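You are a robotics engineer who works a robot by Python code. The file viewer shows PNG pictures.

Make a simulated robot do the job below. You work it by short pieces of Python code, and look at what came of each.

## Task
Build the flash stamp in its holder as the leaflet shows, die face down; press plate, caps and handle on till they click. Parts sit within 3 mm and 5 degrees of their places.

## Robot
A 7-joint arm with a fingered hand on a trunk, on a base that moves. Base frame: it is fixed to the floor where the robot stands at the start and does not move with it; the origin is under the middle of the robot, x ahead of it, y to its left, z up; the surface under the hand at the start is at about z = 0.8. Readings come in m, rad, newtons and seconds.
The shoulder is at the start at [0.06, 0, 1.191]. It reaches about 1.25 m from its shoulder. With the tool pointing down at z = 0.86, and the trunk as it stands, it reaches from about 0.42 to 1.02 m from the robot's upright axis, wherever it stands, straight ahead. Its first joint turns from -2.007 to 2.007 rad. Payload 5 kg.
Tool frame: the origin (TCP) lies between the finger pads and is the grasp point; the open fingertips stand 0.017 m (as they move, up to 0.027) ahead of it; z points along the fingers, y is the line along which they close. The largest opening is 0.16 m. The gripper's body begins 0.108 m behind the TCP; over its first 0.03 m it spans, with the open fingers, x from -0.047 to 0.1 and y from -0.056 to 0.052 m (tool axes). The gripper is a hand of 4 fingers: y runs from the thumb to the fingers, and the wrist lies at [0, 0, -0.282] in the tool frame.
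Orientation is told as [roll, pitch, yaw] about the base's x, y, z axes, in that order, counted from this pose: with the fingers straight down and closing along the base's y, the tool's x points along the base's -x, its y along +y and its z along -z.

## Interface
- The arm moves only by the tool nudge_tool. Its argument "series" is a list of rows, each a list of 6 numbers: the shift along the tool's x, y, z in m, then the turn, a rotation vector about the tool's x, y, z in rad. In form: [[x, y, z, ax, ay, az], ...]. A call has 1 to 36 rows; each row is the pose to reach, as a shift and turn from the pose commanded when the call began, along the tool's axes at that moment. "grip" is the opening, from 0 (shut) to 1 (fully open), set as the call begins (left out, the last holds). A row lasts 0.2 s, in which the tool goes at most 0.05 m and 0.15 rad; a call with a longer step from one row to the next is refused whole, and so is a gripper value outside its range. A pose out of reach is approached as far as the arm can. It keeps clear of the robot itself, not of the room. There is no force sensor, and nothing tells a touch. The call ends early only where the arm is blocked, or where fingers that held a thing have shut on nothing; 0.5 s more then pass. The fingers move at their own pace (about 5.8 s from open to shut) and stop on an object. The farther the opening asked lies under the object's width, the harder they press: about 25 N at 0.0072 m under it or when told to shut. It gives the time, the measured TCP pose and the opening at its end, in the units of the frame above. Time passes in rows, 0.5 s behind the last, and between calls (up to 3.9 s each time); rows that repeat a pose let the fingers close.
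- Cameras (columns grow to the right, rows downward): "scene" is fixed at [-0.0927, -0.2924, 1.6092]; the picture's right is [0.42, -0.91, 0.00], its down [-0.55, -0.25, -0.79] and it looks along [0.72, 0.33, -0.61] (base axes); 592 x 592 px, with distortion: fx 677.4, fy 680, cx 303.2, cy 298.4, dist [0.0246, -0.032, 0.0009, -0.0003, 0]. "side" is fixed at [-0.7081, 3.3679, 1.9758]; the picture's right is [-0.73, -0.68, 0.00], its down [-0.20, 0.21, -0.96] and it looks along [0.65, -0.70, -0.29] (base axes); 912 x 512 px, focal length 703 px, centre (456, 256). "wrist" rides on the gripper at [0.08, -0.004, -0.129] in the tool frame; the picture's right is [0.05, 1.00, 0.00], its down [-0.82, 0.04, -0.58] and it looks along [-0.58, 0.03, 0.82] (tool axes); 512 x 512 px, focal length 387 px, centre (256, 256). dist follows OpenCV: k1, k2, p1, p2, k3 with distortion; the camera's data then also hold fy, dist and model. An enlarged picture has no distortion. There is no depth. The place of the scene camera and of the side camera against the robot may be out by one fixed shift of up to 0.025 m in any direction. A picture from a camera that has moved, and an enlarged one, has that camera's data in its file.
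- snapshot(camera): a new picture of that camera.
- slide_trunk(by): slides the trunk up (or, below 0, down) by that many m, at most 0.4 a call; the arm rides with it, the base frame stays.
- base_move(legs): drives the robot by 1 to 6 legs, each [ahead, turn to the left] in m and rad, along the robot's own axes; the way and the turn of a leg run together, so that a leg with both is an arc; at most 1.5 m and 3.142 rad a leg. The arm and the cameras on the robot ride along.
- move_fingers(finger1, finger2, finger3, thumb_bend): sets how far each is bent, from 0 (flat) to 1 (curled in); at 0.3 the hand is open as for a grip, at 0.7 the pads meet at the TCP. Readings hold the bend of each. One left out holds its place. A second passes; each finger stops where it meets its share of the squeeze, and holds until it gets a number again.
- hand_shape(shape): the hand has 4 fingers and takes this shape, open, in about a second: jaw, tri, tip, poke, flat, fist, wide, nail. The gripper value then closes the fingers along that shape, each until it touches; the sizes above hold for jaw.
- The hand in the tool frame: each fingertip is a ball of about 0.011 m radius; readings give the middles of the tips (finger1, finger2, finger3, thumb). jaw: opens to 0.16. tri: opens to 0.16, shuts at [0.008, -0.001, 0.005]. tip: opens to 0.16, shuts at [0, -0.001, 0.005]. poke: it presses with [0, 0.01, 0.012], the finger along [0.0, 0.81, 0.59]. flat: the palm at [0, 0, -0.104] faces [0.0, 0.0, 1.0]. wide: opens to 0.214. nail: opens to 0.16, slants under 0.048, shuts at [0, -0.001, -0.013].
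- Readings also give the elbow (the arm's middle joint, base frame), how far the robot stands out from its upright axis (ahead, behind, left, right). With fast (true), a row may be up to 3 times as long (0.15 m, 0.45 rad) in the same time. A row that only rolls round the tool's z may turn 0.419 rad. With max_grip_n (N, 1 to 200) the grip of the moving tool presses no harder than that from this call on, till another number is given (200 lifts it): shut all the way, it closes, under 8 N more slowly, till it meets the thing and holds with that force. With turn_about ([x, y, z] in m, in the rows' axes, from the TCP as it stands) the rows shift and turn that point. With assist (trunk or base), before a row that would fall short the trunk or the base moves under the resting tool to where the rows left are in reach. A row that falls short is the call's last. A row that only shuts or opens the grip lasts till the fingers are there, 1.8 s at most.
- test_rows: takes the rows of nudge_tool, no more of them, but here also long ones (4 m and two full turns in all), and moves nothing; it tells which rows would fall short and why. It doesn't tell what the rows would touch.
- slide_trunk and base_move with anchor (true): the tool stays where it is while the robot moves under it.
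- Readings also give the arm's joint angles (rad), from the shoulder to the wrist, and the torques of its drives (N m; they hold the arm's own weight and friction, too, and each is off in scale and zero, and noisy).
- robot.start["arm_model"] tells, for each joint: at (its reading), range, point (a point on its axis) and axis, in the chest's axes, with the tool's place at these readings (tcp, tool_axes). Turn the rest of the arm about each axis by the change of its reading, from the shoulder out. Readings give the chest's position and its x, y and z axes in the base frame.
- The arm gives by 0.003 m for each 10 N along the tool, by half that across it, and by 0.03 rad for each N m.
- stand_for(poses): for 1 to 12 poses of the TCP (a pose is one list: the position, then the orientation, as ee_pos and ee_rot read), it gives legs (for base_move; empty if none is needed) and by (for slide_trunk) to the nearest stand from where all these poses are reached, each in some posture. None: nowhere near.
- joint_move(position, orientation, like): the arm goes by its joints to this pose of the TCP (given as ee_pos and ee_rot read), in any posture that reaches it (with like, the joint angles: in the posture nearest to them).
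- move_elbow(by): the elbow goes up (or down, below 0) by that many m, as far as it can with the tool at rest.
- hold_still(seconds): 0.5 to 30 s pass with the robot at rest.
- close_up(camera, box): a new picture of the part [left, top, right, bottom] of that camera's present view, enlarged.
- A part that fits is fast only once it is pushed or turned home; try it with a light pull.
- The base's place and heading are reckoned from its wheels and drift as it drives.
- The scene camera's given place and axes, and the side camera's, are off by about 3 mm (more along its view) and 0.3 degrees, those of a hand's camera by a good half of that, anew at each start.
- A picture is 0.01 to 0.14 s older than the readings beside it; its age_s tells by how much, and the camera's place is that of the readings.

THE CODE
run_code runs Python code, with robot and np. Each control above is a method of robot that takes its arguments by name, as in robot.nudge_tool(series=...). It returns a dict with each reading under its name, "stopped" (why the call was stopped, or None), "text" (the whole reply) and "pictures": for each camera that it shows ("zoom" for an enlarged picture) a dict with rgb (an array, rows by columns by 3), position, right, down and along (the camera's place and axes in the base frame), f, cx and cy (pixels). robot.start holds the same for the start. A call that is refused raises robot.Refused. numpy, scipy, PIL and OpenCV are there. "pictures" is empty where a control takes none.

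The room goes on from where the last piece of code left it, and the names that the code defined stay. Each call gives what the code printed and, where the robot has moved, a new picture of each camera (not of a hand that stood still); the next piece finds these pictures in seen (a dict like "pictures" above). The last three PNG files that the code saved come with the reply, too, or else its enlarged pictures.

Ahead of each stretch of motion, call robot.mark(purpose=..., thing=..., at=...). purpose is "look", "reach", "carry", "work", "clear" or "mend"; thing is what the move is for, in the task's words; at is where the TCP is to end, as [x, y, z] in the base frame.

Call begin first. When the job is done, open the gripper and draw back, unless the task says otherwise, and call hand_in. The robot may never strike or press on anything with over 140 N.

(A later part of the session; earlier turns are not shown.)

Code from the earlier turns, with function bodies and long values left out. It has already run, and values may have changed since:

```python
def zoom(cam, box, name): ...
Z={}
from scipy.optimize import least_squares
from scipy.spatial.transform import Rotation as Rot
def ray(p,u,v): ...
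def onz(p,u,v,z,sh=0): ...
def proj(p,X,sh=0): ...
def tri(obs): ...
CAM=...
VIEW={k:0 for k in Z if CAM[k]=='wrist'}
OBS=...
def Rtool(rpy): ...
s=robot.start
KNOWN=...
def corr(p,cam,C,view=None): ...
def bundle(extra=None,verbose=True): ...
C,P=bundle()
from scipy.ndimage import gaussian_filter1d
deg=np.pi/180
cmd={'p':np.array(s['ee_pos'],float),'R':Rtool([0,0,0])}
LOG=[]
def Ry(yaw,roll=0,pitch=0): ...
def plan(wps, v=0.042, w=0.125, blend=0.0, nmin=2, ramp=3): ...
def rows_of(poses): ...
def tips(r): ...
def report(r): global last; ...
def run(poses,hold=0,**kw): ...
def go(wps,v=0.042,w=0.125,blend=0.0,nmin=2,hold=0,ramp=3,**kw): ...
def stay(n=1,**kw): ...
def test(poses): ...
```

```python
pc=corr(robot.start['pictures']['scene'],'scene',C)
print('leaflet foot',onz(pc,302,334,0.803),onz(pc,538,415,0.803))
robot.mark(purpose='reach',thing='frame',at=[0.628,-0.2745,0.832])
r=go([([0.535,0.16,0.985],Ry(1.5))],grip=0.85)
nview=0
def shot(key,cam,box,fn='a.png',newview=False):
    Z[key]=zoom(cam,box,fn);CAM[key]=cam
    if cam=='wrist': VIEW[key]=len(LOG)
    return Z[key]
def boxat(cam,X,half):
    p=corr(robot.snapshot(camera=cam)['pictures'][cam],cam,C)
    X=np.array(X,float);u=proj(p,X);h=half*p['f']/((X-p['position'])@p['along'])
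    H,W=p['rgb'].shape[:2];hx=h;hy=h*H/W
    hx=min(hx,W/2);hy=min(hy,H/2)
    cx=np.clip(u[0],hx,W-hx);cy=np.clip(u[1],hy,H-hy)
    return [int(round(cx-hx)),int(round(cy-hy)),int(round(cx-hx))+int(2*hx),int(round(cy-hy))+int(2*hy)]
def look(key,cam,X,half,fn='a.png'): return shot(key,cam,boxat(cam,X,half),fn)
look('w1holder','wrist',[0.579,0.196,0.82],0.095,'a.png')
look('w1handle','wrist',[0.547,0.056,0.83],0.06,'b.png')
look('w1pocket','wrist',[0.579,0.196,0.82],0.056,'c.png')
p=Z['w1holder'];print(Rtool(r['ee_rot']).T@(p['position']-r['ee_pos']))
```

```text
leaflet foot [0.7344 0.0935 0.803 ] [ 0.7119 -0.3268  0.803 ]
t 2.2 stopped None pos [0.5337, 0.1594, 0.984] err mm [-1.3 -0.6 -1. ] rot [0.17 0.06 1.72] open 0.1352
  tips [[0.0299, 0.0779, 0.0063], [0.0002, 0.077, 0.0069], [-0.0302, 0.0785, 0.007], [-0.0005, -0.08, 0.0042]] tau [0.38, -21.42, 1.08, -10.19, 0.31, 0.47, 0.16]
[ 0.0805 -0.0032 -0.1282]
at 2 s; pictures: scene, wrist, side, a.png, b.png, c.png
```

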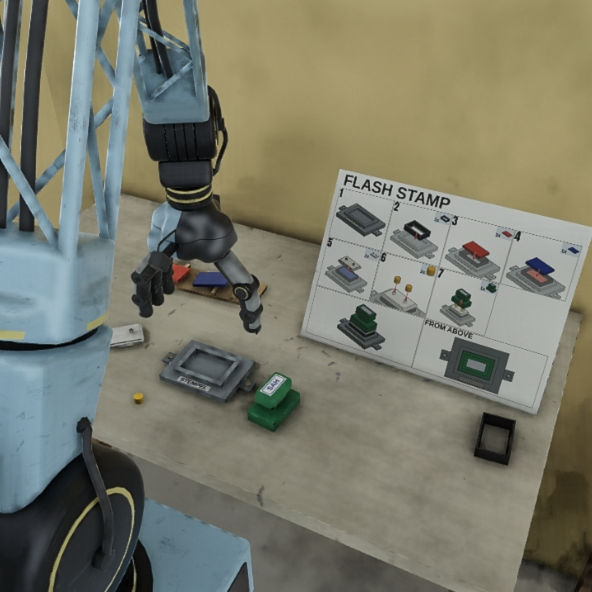

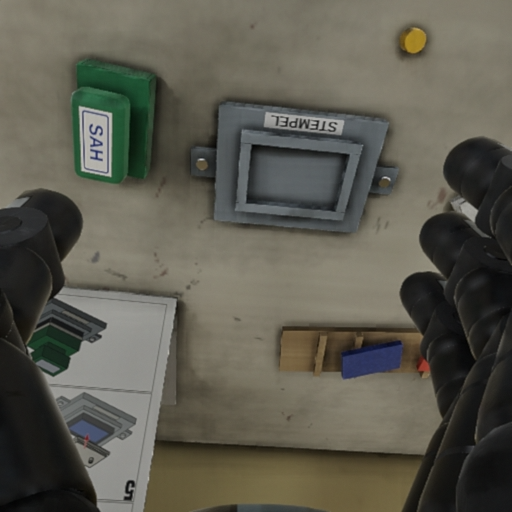

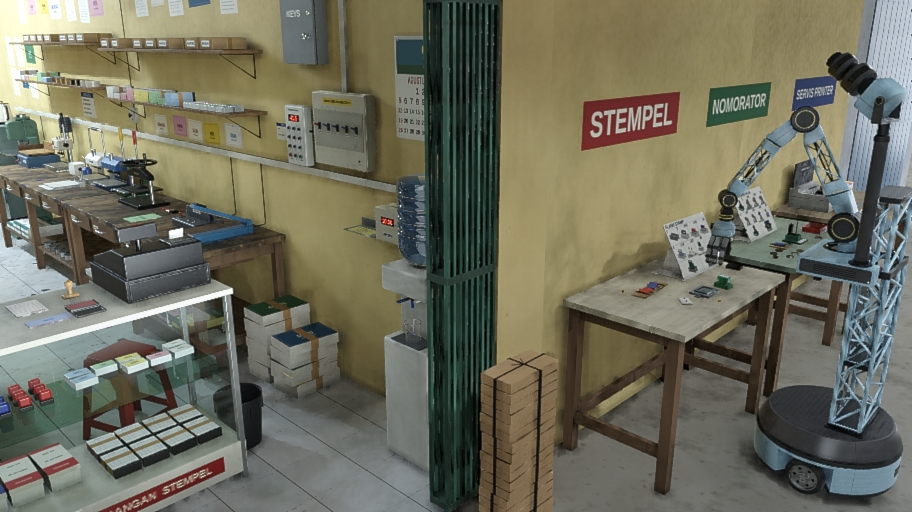

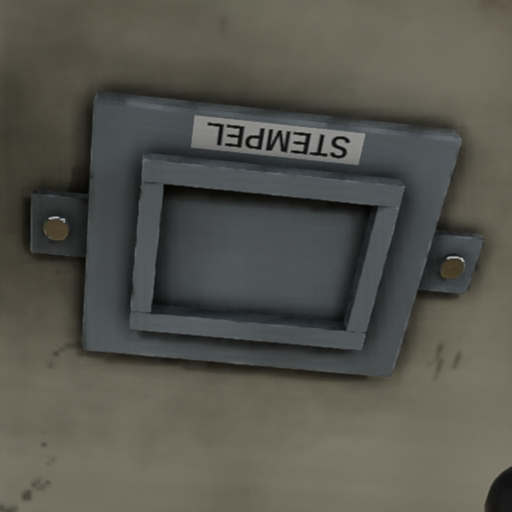

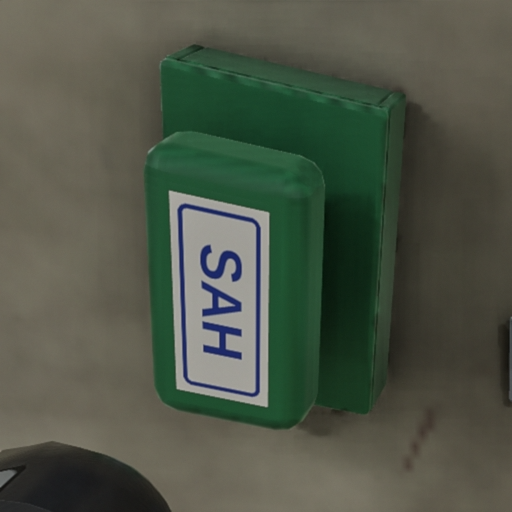

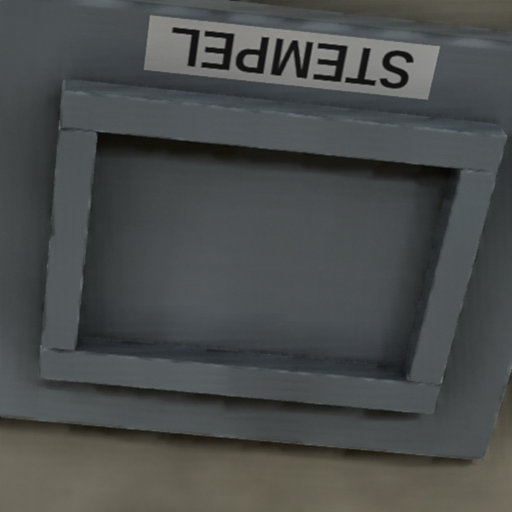

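```python
look('w1cap','wrist',P['cap1'],0.025,'a.png')
look('w1pad','wrist',[0.795,0.315,0.82],0.06,'b.png')
def add(n,*o): OBS.setdefault(n,[]).append(tuple(o))
add('in_nm','w1pocket',97,132);add('in_np','w1pocket',459,169);add('in_fp','w1pocket',411,380);add('in_fm','w1pocket',76,350)
add('lab_np','w1pocket',440,46);add('lab_fp','w1pocket',428,100)
add('lab_nm','w1pocket',150,15);add('lab_fm','w1pocket',144,70)
add('lab_nm','holder',282,384);add('lab_fm','holder',301,361);add('lab_nm','splate',729,207);add('lab_fm','splate',697,199)
add('boltL','w1holder',452,268);add('boltR','w1holder',56,230);add('boltR','handle',115,173)
add('hl_nm','w1handle',169,191);add('hl_np','w1handle',270,212);add('hl_fp','w1handle',268,407);add('hl_fm','w1handle',176,389)
add('hd_nm','w1handle',161,64);add('hd_np','w1handle',388,116);add('hdb_np','w1handle',406,92);add('hdb_nm','w1handle',192,44)
OBS['rim_np']=OBS['rim_np'][:1]
for n in['in_np','in_fp']: OBS[n]=[o for o in OBS[n] if o[0]!='splate']
C,P=bundle()
r=go([([0.60,-0.14,0.915],Ry(3.3)),([0.628,-0.2745,0.885],Ry(4.2))],grip=0.47,blend=0.03)
look('w2frame','wrist',[0.628,-0.2745,0.815],0.055,'c.png')
p=Z['w2frame'];print(Rtool(r['ee_rot']).T@(p['position']-r['ee_pos']))
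```

```text
cost 17.875480034673092 265
{'shift': array([-0.0194, -0.0034, -0.0105]), 'scene': array([ 0.    ,  0.0004, -0.    ,  0.0008,  0.0015,  0.0001]), 'side': array([-0.0005, -0.0005, -0.0003, -0.    , -0.0013,  0.0017]), 'wrist': array([ 0.0002, -0.0003,  0.0012,  0.0011,  0.0039,  0.    ]), ('v', 0): array([ 0.0002,  0.0002, -0.0001,  0.0007, -0.0001,  0.0005]), ('v', 1): array([-0.0002, -0.0002,  0.0001, -0.0003,  0.0003, -0.0003])}
nipA [0.5775 0.3971 0.8197] [0.03, 0.07, 0.21]
nipB [0.6019 0.368  0.82  ] [0.09, 0.25, 0.59]
boltL [0.5816 0.2741 0.8084] [0.19, 0.18, 0.33, 0.07]
cap1 [0.4762 0.2653 0.8123] [0.34, 0.8, 0.74]
cap2 [0.8746 0.4544 0.8127] [0.2, 0.47, 0.7]
die_fp [0.8049 0.4397 0.8223] [0.21, 0.29, 1.1]
die_fm [0.8022 0.3712 0.823 ] [0.14, 0.33, 0.32]
die_nm [0.7601 0.3721 0.8226] [0.13, 0.45, 0.04]
die_np [0.7623 0.4407 0.8223] [0.05, 0.12, 0.2]
pad_fp [0.8075 0.3536 0.8167] [0.12, 0.45, 0.38]
pad_fm [0.8229 0.288  0.8252] [0.04, 0.13, 0.07]
pad_nm [0.7821 0.2786 0.8259] [0.01, 0.04, 0.07]
pad_np [0.7669 0.3443 0.8169] [0.07, 0.15, 0.5]
rim_fp [0.6134 0.2432 0.821 ] [0.07, 0.11, 0.52]
lab_np [0.5324 0.2284 0.8133] [0.03, 0.3, 0.54, 0.08]
lab_fp [0.5433 0.228  0.8135] [0.12, 0.29, 0.65, 0.15]
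in_np [0.5554 0.2362 0.8203] [0.15, 0.41, 0.28]
in_fp [0.6049 0.2354 0.8221] [0.05, 0.5, 0.18]
in_fm [0.6033 0.1583 0.8217] [0.09, 0.15, 0.03]
in_nm [0.553  0.1591 0.8214] [0.43, 0.63, 0.16]
fr_fp [ 0.6647 -0.2462  0.8215] [0.02, 0.06]
fr_fm [ 0.6676 -0.2955  0.8225] [0.14, 0.45]
fr_np [ 0.5886 -0.2517  0.8227] [0.21, 0.72]
fr_nm [ 0.5928 -0.301   0.8223] [0.11, 0.35]
frb_np [ 0.5889 -0.2518  0.8036] [0.05, 0.16]
hd_np [0.5147 0.0863 0.8221] [0.56, 1.73, 0.17]
hd_nm [0.508  0.0376 0.8229] [0.1, 0.3, 0.04]
hdb_np [0.5134 0.0863 0.8021] [0.48, 0.41, 0.15]
hdb_nm [0.5069 0.0375 0.8026] [0.12, 0.32, 0.01]
hl_np [0.5274 0.0696 0.8597] [0.09, 0.44, 0.07]
hl_nm [0.5247 0.0499 0.8599] [0.22, 0.32, 0.05]
hl_fp [0.5707 0.0636 0.8598] [0.17, 0.48, 0.08]
hl_fm [0.5678 0.0438 0.8603] [0.03, 0.07, 0.01]
f1 [0.447  0.5148 1.0707] [0.3]
f2 [0.4772 0.5158 1.0708] [0.55]
f3 [0.5072 0.5159 1.0706] [0.54]
th [0.4769 0.334  1.0735] [1.35, 0.25]
lab_nm [0.5309 0.1684 0.8135] [0.08, 0.18, 0.36]
lab_fm [0.5418 0.1682 0.8135] [0.13, 0.27, 0.61]
boltR [0.5777 0.1206 0.8097] [0.08, 0.23]
t 5.3 stopped None pos [0.6272, -0.2753, 0.8829] err mm [-0.8 -0.8 -2.1] rot [-0.06  0.23  3.9 ] open 0.0747
  tips [[0.0298, 0.0472, 0.0065], [-0.0008, 0.0478, 0.006], [-0.0302, 0.0491, 0.0062], [0.0003, -0.0497, 0.0042]] tau [1.21, -31.8, 1.94, -9.77, 0.32, 0.55, 0.17]
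[ 0.0795 -0.0043 -0.1307]
at 5 s; pictures: scene, wrist, side, a.png, b.png, c.png
```

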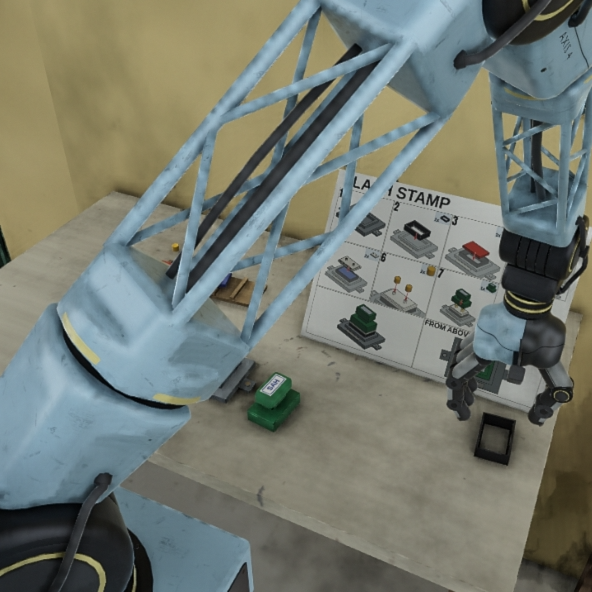

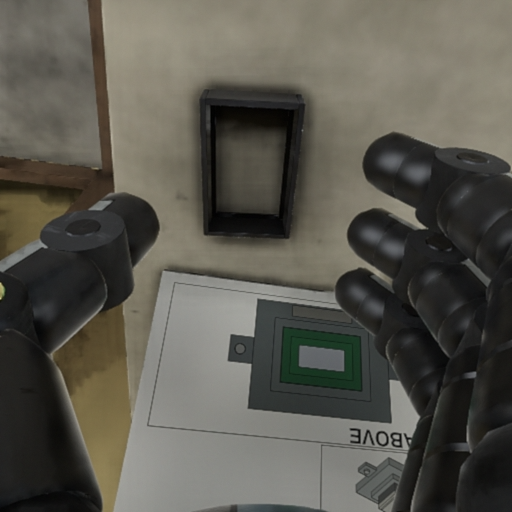

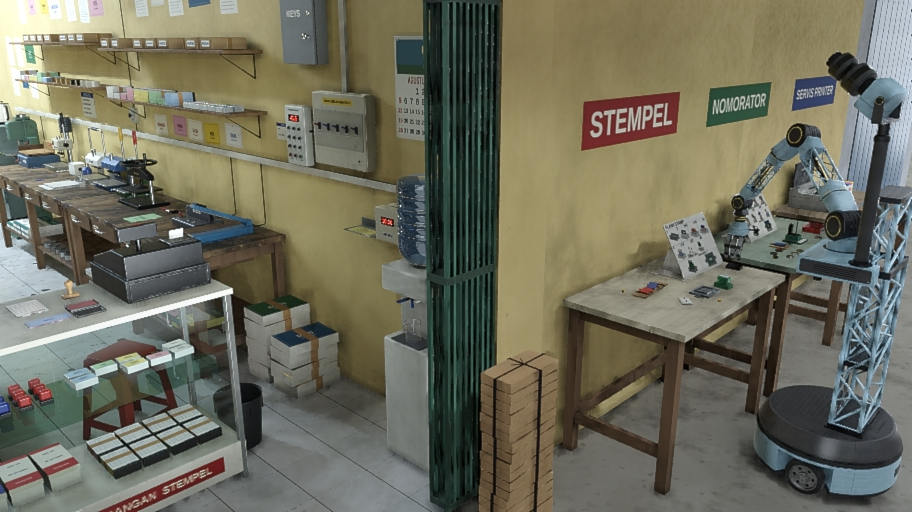

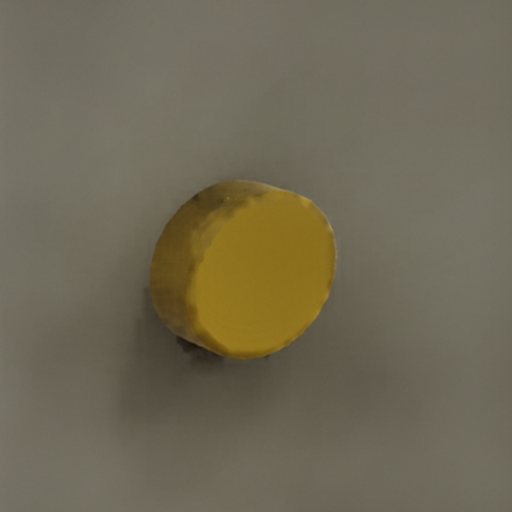

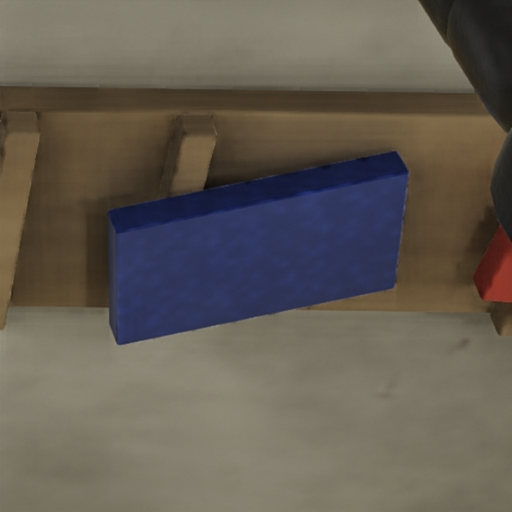

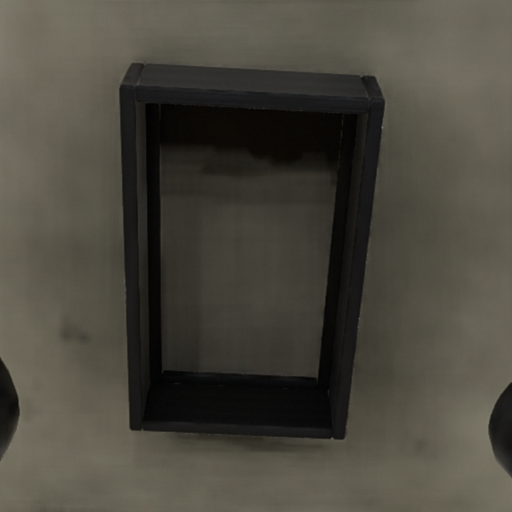

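```python
for k,(cp,cR) in [('wdie',(np.array(s['ee_pos']),Ry(0))),('w1holder',LOG[0][:2]),('w2frame',LOG[1][:2])]:
    p=Z[k];print(k,cR.T@(p['position']-cp),cR.T@p['right'],cR.T@p['along'])
add('fr_nm','w2frame',120,85);add('fr_np','w2frame',385,99);add('fr_fp','w2frame',346,439);add('fr_fm','w2frame',129,430);add('frb_np','w2frame',376,76)
add('pad_nm','w1pad',117,232);add('pad_np','w1pad',408,172);add('pad_fp','w1pad',396,289);add('pad_fm','w1pad',119,345)
add('cap1','w1cap',263,275)
OBS['hd_np']=[o for o in OBS['hd_np'] if o[0]!='shandle']
C,P=bundle()
def rect(pre):
    a,b,c,d=[P[pre+k] for k in('_np','_fp','_fm','_nm')]
    ex=(b-a+c-d)/2;ey=(a-d+b-c)/2
    print(pre,'centre',(a+b+c+d)/4,'size',np.linalg.norm(ex).round(4),np.linalg.norm(ey).round(4),'yaw',(np.arctan2(ex[1],ex[0])/deg).round(2),(np.arctan2(-ey[0],ey[1])/deg).round(2),'dz',ex[2].round(4),ey[2].round(4))
for n in['fr','in','die','pad','hl','lab']: rect(n)
print(last['text'])
```

```text
wdie [ 0.0818 -0.0051 -0.1288] [0.0526 0.9986 0.0002] [-0.5771  0.0302  0.8161]
w1holder [ 0.0816 -0.0045 -0.1273] [ 0.0535  0.9986 -0.0017] [-0.5755  0.0321  0.8171]
w2frame [ 0.0798 -0.0045 -0.1289] [ 0.0492  0.9988 -0.0009] [-0.5736  0.0291  0.8187]
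cost 21.066301573115048 289
{'shift': array([-0.0225, -0.0041, -0.0065]), 'scene': array([ 0.0012, -0.0008,  0.0006, -0.0008,  0.0023, -0.0009]), 'side': array([-0.0019,  0.0006, -0.0009, -0.0008, -0.0026,  0.0014]), 'wrist': array([ 0.0002, -0.0009,  0.0016, -0.0004,  0.0032, -0.0013]), ('v', 0): array([ 0.0003,  0.0002, -0.0002,  0.0007, -0.0001,  0.0003]), ('v', 1): array([-0.    , -0.0006,  0.0004, -0.0008, -0.0004, -0.    ]), ('v', 2): array([-0.0002,  0.0002, -0.0002,  0.0002,  0.0004,  0.0001])}
nipA [0.578  0.3968 0.8192] [0.07, 0.23, 0.33]
nipB [0.6025 0.3676 0.8194] [0.11, 0.34, 0.68]
boltL [0.5823 0.2736 0.8077] [0.2, 0.09, 0.37, 0.11]
cap1 [0.4769 0.2647 0.8115] [0.52, 0.38, 0.7, 0.17]
cap2 [0.8758 0.4541 0.812 ] [0.18, 0.46, 0.48]
die_fp [0.8059 0.4395 0.8216] [0.21, 0.26, 1.19]
die_fm [0.8034 0.3708 0.8223] [0.14, 0.27, 0.46]
die_nm [0.7612 0.3717 0.8219] [0.14, 0.51, 0.1]
die_np [0.7631 0.4405 0.8217] [0.05, 0.13, 0.21]
pad_fp [0.8085 0.3532 0.8161] [0.09, 0.55, 0.28, 0.09]
pad_fm [0.8244 0.2874 0.8244] [0.09, 0.05, 0.15, 0.09]
pad_nm [0.7834 0.278  0.825 ] [0.05, 0.21, 0.22, 0.1]
pad_np [0.768  0.3438 0.8161] [0.06, 0.16, 0.37, 0.02]
rim_fp [0.6143 0.2425 0.8202] [0.07, 0.11, 0.52]
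lab_np [0.5331 0.2277 0.8125] [0.02, 0.23, 0.36, 0.08]
lab_fp [0.544  0.2274 0.8127] [0.12, 0.4, 0.49, 0.17]
in_np [0.5561 0.2356 0.8195] [0.14, 0.43, 0.26]
in_fp [0.6057 0.2348 0.8214] [0.01, 0.56, 0.16]
in_fm [0.6044 0.1575 0.8208] [0.17, 0.24, 0.07]
in_nm [0.5539 0.1583 0.8205] [0.49, 0.76, 0.18]
fr_fp [ 0.6672 -0.2489  0.8202] [0.24, 0.49, 0.11]
fr_fm [ 0.6706 -0.2991  0.8209] [0.31, 0.96, 0.12]
fr_np [ 0.5912 -0.2549  0.821 ] [0.31, 0.63, 0.06]
fr_nm [ 0.595  -0.3044  0.8209] [0.29, 0.5, 0.08]
frb_np [ 0.5912 -0.2547  0.802 ] [0.06, 0.29, 0.04]
hd_np [0.5159 0.0852 0.8202] [0.21, 0.07]
hd_nm [0.5089 0.0363 0.8219] [0.14, 0.27, 0.06]
hdb_np [0.5144 0.0852 0.801 ] [0.47, 0.61, 0.16]
hdb_nm [0.5079 0.0362 0.8015] [0.18, 0.59, 0.02]
hl_np [0.5283 0.0685 0.8589] [0.19, 0.59, 0.11]
hl_nm [0.5256 0.0487 0.8591] [0.11, 0.5, 0.02]
hl_fp [0.5719 0.0625 0.8589] [0.17, 0.45, 0.06]
hl_fm [0.5689 0.0426 0.8594] [0.12, 0.08, 0.05]
f1 [0.447  0.5148 1.0708] [0.42]
f2 [0.4772 0.5159 1.0709] [0.6]
f3 [0.5073 0.5159 1.0706] [0.69]
th [0.4771 0.3341 1.0737] [1.12, 0.49]
lab_nm [0.5317 0.1676 0.8126] [0.07, 0.18, 0.39]
lab_fm [0.5427 0.1674 0.8127] [0.14, 0.3, 0.53]
boltR [0.5789 0.1196 0.8085] [0.07, 0.21]
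fr centre [ 0.631  -0.2768  0.8208] size 0.076 0.05 yaw 4.27 4.09 dz -0.0003 -0.0003
in centre [0.58   0.1965 0.8206] size 0.05 0.0773 yaw -0.93 -1.3 dz 0.0011 -0.0002
die centre [0.7834 0.4056 0.8219] size 0.0425 0.0687 yaw -1.26 -1.89 dz 0.0002 -0.0005
pad centre [0.7961 0.3156 0.8204] size 0.0418 0.0682 yaw 13.0 13.34 dz -0.0003 -0.0086
hl centre [0.5487 0.0556 0.8591] size 0.0438 0.0201 yaw -7.91 -8.06 dz 0.0002 -0.0004
lab centre [0.5379 0.1975 0.8126] size 0.011 0.06 yaw -1.44 -1.27 dz 0.0001 -0.0001
clock: 5.3
ee_pos: [0.6272, -0.2753, 0.8829]
ee_rot: [-0.001, 0.004, 0.068]
opening: 0.0747
shape: jaw
bend: [0.51, 0.51, 0.51, 0.51]
fingertips: [[0.0298, 0.0472, 0.0065], [-0.0008, 0.0478, 0.006], [-0.0302, 0.0491, 0.0062], [0.0003, -0.0497, 0.0042]]
joint angles: [0.654, 0.733, 0.262, 1.894, -0.335, 0.56, -1.81]
joint torques: [1.21, -31.8, 1.94, -9.77, 0.32, 0.55, 0.17]
elbow: [0.3549, -0.2105, 1.5348]
joints allow a turn about the tool's z of: [5.934, -1.745]
trunk travel left (down, up): [-0.546, 0.444]
robot x, y, heading: [0.0037, 0.0016, 0.002]
stands out: [0.689, 0.31, 0.35, 0.369]
chest position: [0.0011, 0.0002, 1.1905]
chest axes: [[1.0, 0.0, -0.0002], [0.0, 1.0, 0.0002], [0.0002, -0.0002, 1.0]]
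at 5 s; pictures: none, as the robot has not moved
```

```python
robot.mark(purpose='reach',thing='frame',at=[0.631,-0.2768,0.822])
r=go([([0.631,-0.2768,0.822],Ry(4.2))],v=0.022,grip=0.40,ramp=2)
r=stay(1,grip=0.0,max_grip_n=12)
look('w3frame','wrist',[0.631,-0.2768,0.815],0.06,'a.png')
look('c3frame','scene',[0.631,-0.2768,0.815],0.06,'b.png')
look('s3frame','side',[0.631,-0.2768,0.815],0.09,'c.png')
```

```text
t 6.8 stopped None pos [0.6289, -0.2761, 0.8326] err mm [-2.1  0.7 10.6] rot [1.95 1.32 4.3 ] open 0.064
  tips [[0.0303, 0.0408, 0.0032], [0.0003, 0.0422, 0.0059], [-0.0299, 0.0422, 0.0063], [0.0002, -0.0458, 0.0045]] tau [0.88, -17.23, -1.0, -4.92, -0.12, -0.92, 0.22]
t 11.9 stopped None pos [0.6276, -0.2742, 0.8328] err mm [-3.4  2.6 10.8] rot [2.01 1.38 4.41] open 0.0265
  tips [[0.0303, 0.0392, 0.0027], [-0.0004, 0.0313, 0.0059], [-0.0298, 0.036, 0.0061], [0.0006, -0.0084, 0.0023]] tau [3.99, -19.87, -2.13, -7.52, -0.41, -1.33, 0.2]
at 13 s; pictures: scene, wrist, side, a.png, b.png, c.png
```

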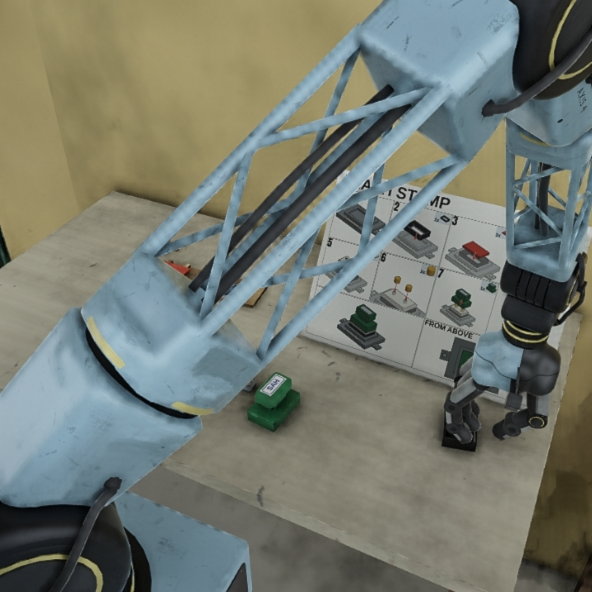

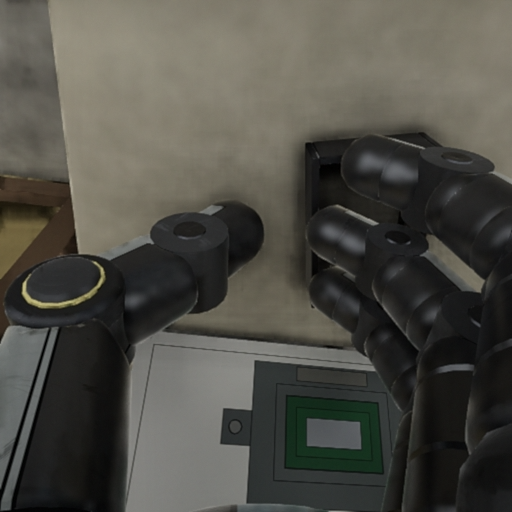

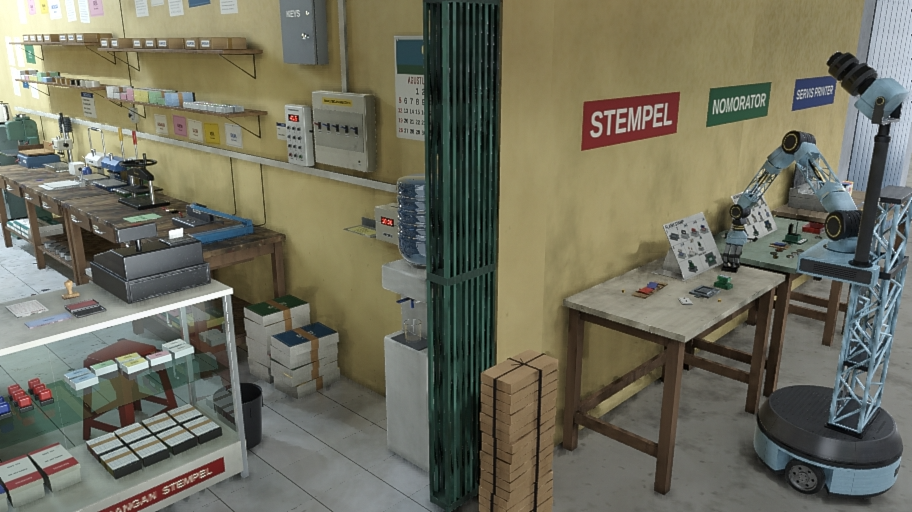

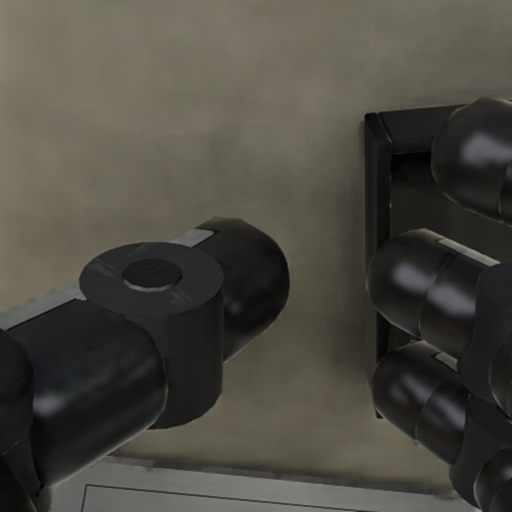

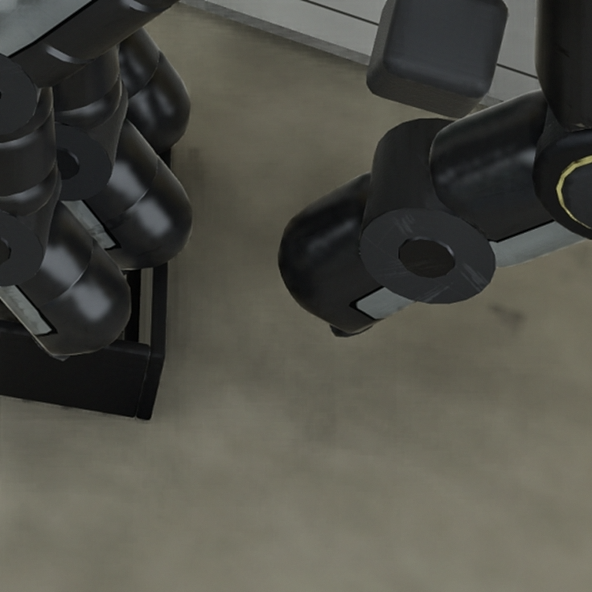

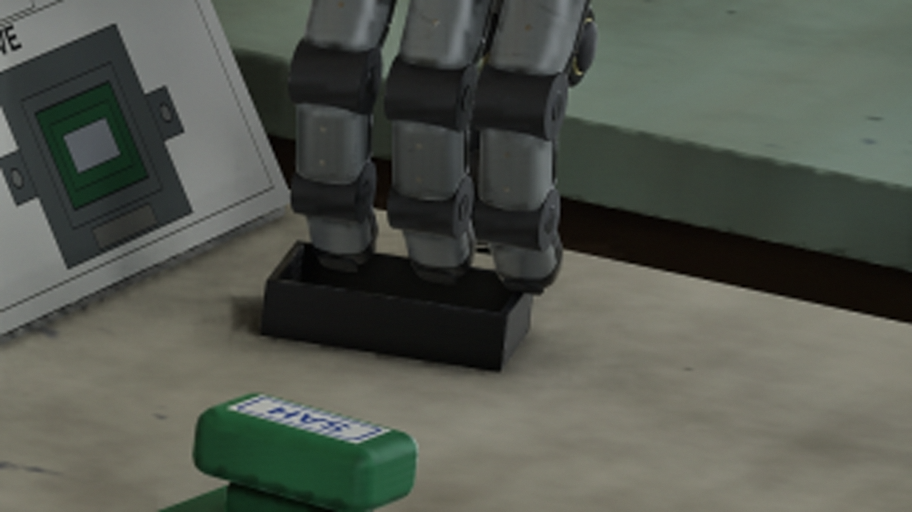

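```python
def cam(k): return corr(Z[k],CAM[k],C,VIEW.get(k))
def Z2(k,u,v,z): return onz(cam(k),u,v,z)
print('side np bottom',Z2('s3frame',500,372,0.801),'fp bottom',Z2('s3frame',261,333,0.801),'fp top',Z2('s3frame',266,281,0.821),'np top',Z2('s3frame',507,316,0.821),'fm top',Z2('s3frame',299,241,0.821))
print('wrist nm bottom',Z2('w3frame',366,113,0.801),'fm top',Z2('w3frame',376,418,0.821))
print('scene nm bottom',Z2('c3frame',151,420,0.801))
```

```text
side np bottom [ 0.5898 -0.2063  0.801 ] fp bottom [ 0.6646 -0.1933  0.801 ] fp top [ 0.6626 -0.1874  0.821 ] np top [ 0.589  -0.2044  0.821 ] fm top [ 0.6727 -0.2374  0.821 ]
wrist nm bottom [ 0.5987 -0.2551  0.801 ] fm top [ 0.672  -0.2403  0.821 ]
scene nm bottom [ 0.6006 -0.2552  0.801 ]
at 13 s; pictures: none, as the robot has not moved
```

```python
robot.mark(purpose='mend',thing='frame',at=[0.631,-0.223,0.862])
r=go([([0.630,-0.2760,0.850],Ry(4.2))],v=0.02,ramp=1)
r=go([([0.631,-0.265,0.862],Ry(5.5)),([0.631,-0.223,0.862],Ry(11))],v=0.014,grip=0.47,blend=0.008,ramp=2)
look('w4frame','wrist',[0.631,-0.223,0.815],0.06,'a.png')
```

```text
t 14.5 stopped None pos [0.6308, -0.2756, 0.8502] err mm [0.8 0.4 0.2] rot [0.17 0.34 4.13] open 0.0216
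  tips [[0.0303, 0.0376, 0.0061], [0.0002, 0.0275, 0.006], [-0.0304, 0.0328, 0.0062], [0.0003, -0.0075, 0.0012]] tau [1.16, -32.82, 2.25, -9.45, 0.29, 0.52, 0.14]
t 16.2 stopped None pos [0.63, -0.2241, 0.8624] err mm [-1.  -1.1  0.4] rot [-0.11  0.06 10.89] open 0.0742
  tips [[0.0297, 0.0473, 0.0064], [0.0003, 0.048, 0.0047], [-0.03, 0.0474, 0.0064], [-0.0006, -0.05, 0.0036]] tau [1.83, -30.85, 2.74, -9.89, 0.4, 0.58, 0.15]
at 16 s; pictures: scene, wrist, side, a.png
```

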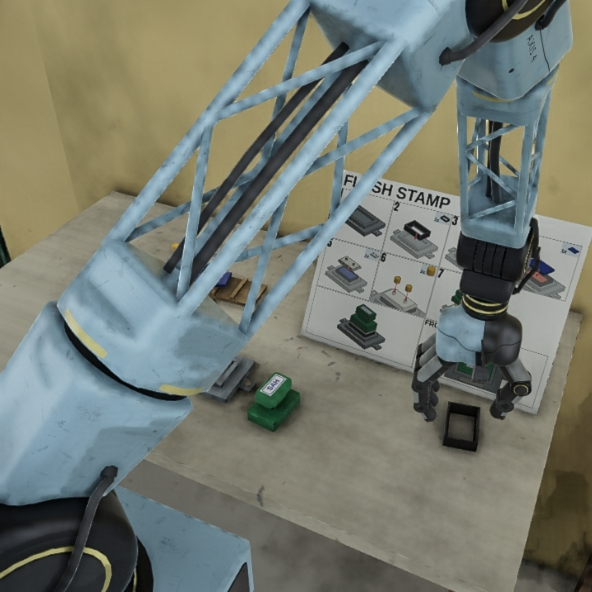

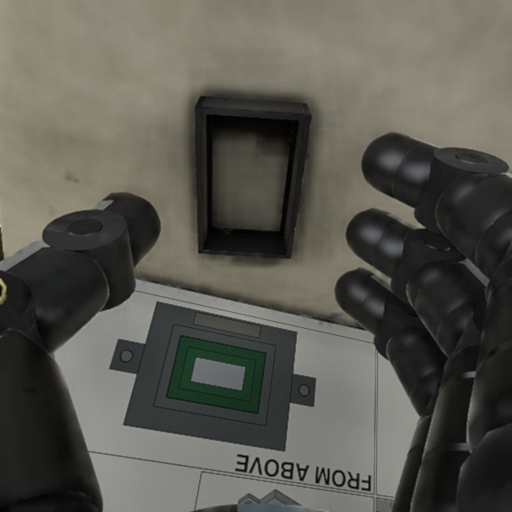

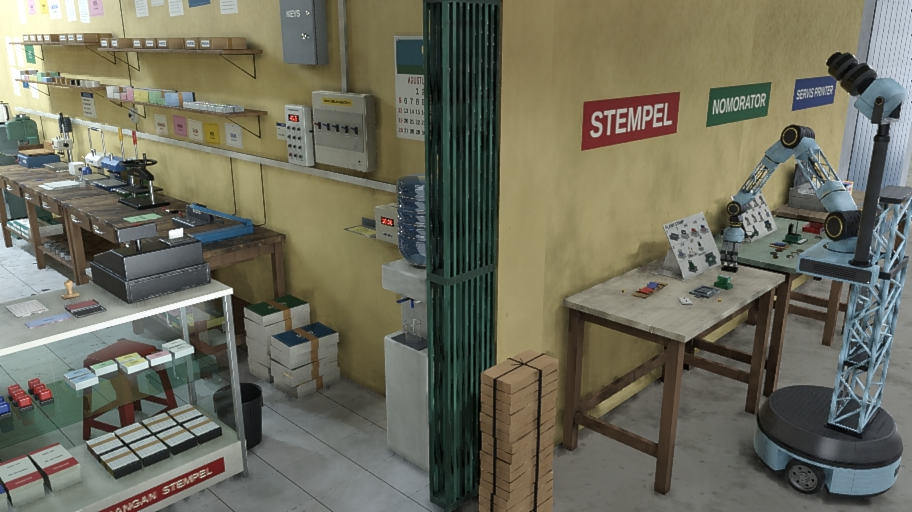

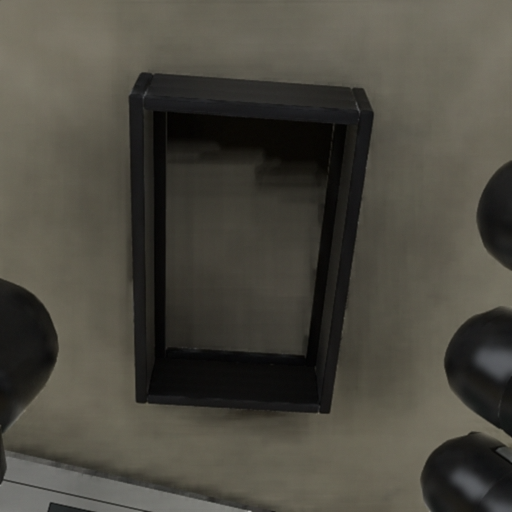

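```python
def wcam(k,pose=None):
    # wrist picture k with the camera put at its mount on the given tool pose (default: the commanded one of that view)
    v=VIEW[k]
    if pose is None: pose=LOG[v-1][:2] if v>0 else (np.array(s['ee_pos']),Ry(0))
    cp,cR=pose;p=dict(Z[k])
    rt=np.array([0.0523,0.99863,0]);al=np.array([-0.5754,0.03014,0.8173]);al/=np.linalg.norm(al)
    p['position']=cp+cR@np.array([0.08,-0.0042,-0.129]);p['right']=cR@rt;p['along']=cR@al;p['down']=cR@np.cross(al,rt)
    return corr(p,'wrist',C)
def fitpose(obs,x0,prior=None,verbose=True):
    # obs: list of (camera, model point, (u,v), sigma_m); x0=[x,y,z,roll,pitch,yaw(deg)]
    x0=np.array(x0,float);prior=np.array(prior if prior is not None else [1,1,1,100,100,100],float)
    def f(x):
        R=Rot.from_euler('xyz',x[3:],degrees=True).as_matrix();r=[(x-x0)/prior]
        for p,m,uv,sg in obs:
            X=x[:3]+R@np.array(m);d=(X-p['position'])@p['along']
            r.append((proj(p,X)-uv)*d/p['f']/sg)
        return np.concatenate(r)
    res=least_squares(f,x0,x_scale=[.001]*3+[1]*3)
    if verbose: print('pose',res.x,'sd',np.sqrt(np.diag(np.linalg.inv(res.jac.T@res.jac))),'res',np.round(res.fun[6:],1))
    return res.x
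a,b=0.038,0.025
for p in (wcam('w4frame'),cam('w4frame')):
    x=fitpose([(p,(-a,-b,0),(129,96),2e-4),(p,(-a,b,0),(374,112),2e-4),(p,(a,b,0),(330,413),2e-4),(p,(a,-b,0),(135,403),2e-4),(p,(-a,-b,-.02),(141,72),3e-4),(p,(-a,b,-.02),(365,88),3e-4)],[0.631,-0.223,0.821,0,0,11],[1,1,0.002,0.3,0.3,100])
```

```text
pose [ 0.6339 -0.2251  0.8193 -0.0065  0.0595 10.2454] sd [0.0002 0.0001 0.0004 0.2564 0.2404 0.1258] res [-0.  -0.7  0.4  0.5 -0.3  0.7  1.  -0.1 -0.4 -0.2 -1.  -0.3]
pose [ 0.6338 -0.2257  0.8196 -0.0453  0.0539 10.1826] sd [0.0002 0.0001 0.0004 0.2564 0.2404 0.1257] res [-0.1 -0.8  0.3  0.5 -0.3  0.8  1.  -0.2 -0.4 -0.2 -1.  -0.2]
at 16 s; pictures: none, as the robot has not moved
```

```python
def free(r,tol=0.003): return r['stopped'] is None and np.linalg.norm(np.array(r['ee_pos'])-cmd['p'])<tol
robot.mark(purpose='reach',thing='frame',at=[0.6335,-0.2252,0.8215])
r=go([([0.6335,-0.2252,0.8215],Ry(10.2))],v=0.018,grip=0.39,ramp=2)
if free(r):
    r=stay(1,grip=0.0,max_grip_n=12)
look('w5frame','wrist',[0.6335,-0.2252,0.815],0.06,'a.png')
look('c5frame','scene',[0.6335,-0.2252,0.815],0.06,'b.png')
```

```text
t 17.4 stopped None pos [0.6334, -0.2267, 0.8207] err mm [-0.1 -1.5 -0.8] rot [ 0.    0.17 10.43] open 0.0621
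  tips [[0.029, 0.0416, 0.0061], [0.0006, 0.0413, 0.006], [-0.0305, 0.0417, 0.0064], [0.0001, -0.0442, 0.0037]] tau [0.84, -32.86, 1.99, -8.56, 0.25, 0.52, 0.16]
t 18.9 stopped None pos [0.6334, -0.2267, 0.8208] err mm [-0.1 -1.5 -0.7] rot [-0.11  0.06 10.43] open 0.0462
  tips [[0.0311, 0.0331, 0.0069], [0.0005, 0.033, 0.0056], [-0.03, 0.0334, 0.0057], [-0.0003, -0.0359, 0.0042]] tau [1.65, -31.99, 2.4, -8.96, 0.37, 0.61, 0.15]
at 19 s; pictures: scene, wrist, side, a.png, b.png
```

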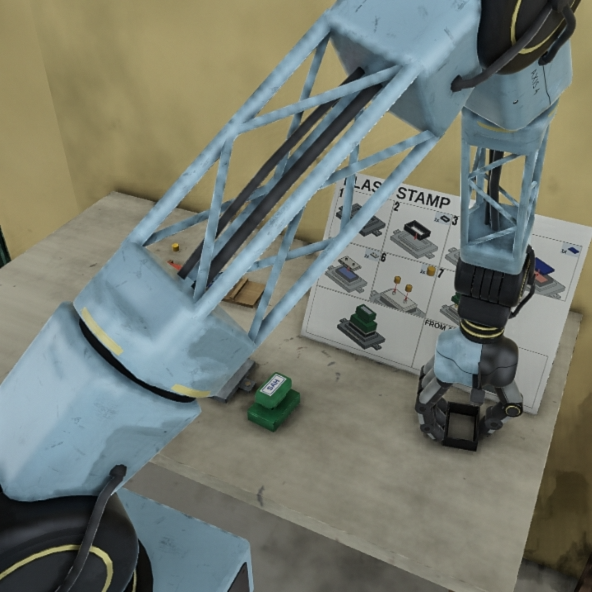

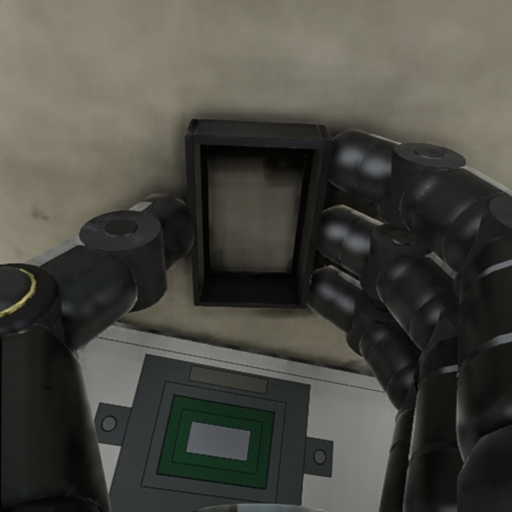

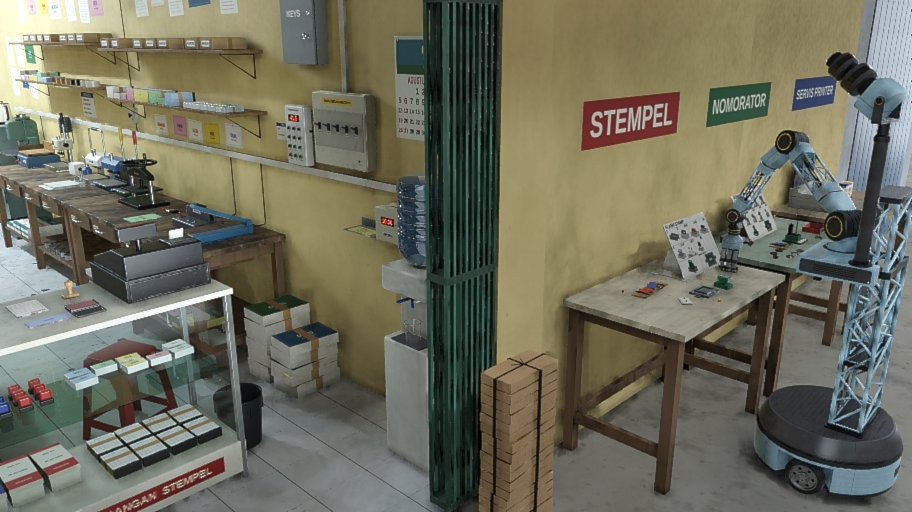

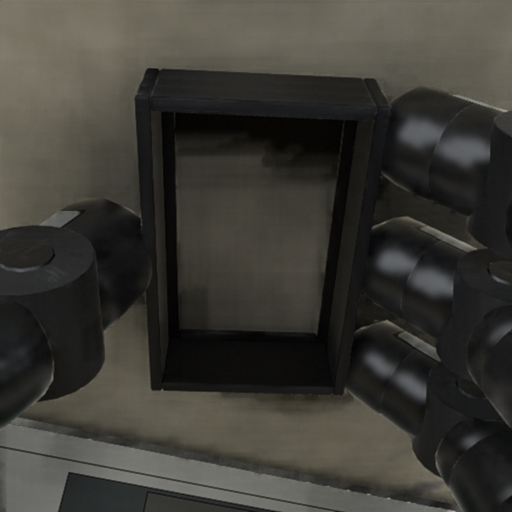

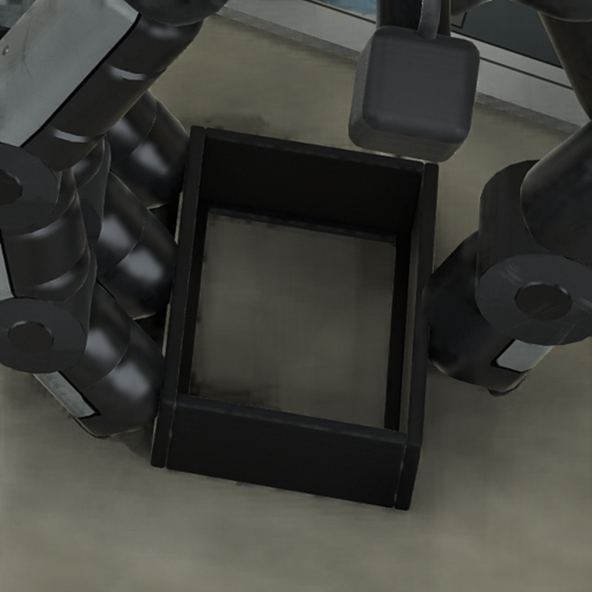

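```python
H=np.array([0.580,0.1965]);HY=-91.3
robot.mark(purpose='carry',thing='frame',at=[0.580,0.1965,0.836])
r=go([([0.6335,-0.2252,0.87],Ry(10.2)),([0.622,-0.14,0.925],Ry(-10)),([0.586,0.15,0.925],Ry(-85)),([*H,0.895],Ry(HY)),([*H,0.858],Ry(HY))],blend=0.018)
look('w6','wrist',[*H,0.83],0.062,'a.png')
look('c6','scene',[*H,0.83],0.07,'b.png')
look('s6','side',[*H,0.83],0.10,'c.png')
```

```text
t 23.2 stopped None pos [0.5777, 0.1967, 0.8572] err mm [-2.3  0.2 -0.8] rot [ -0.11   0.   -91.16] open 0.046
  tips [[0.0305, 0.0331, 0.0057], [0.0005, 0.033, 0.0056], [-0.03, 0.0334, 0.0057], [-0.0003, -0.0359, 0.0042]] tau [1.83, -28.43, -2.8, -8.48, 0.25, 0.51, 0.16]
at 23 s; pictures: scene, wrist, side, a.png, b.png, c.png
```

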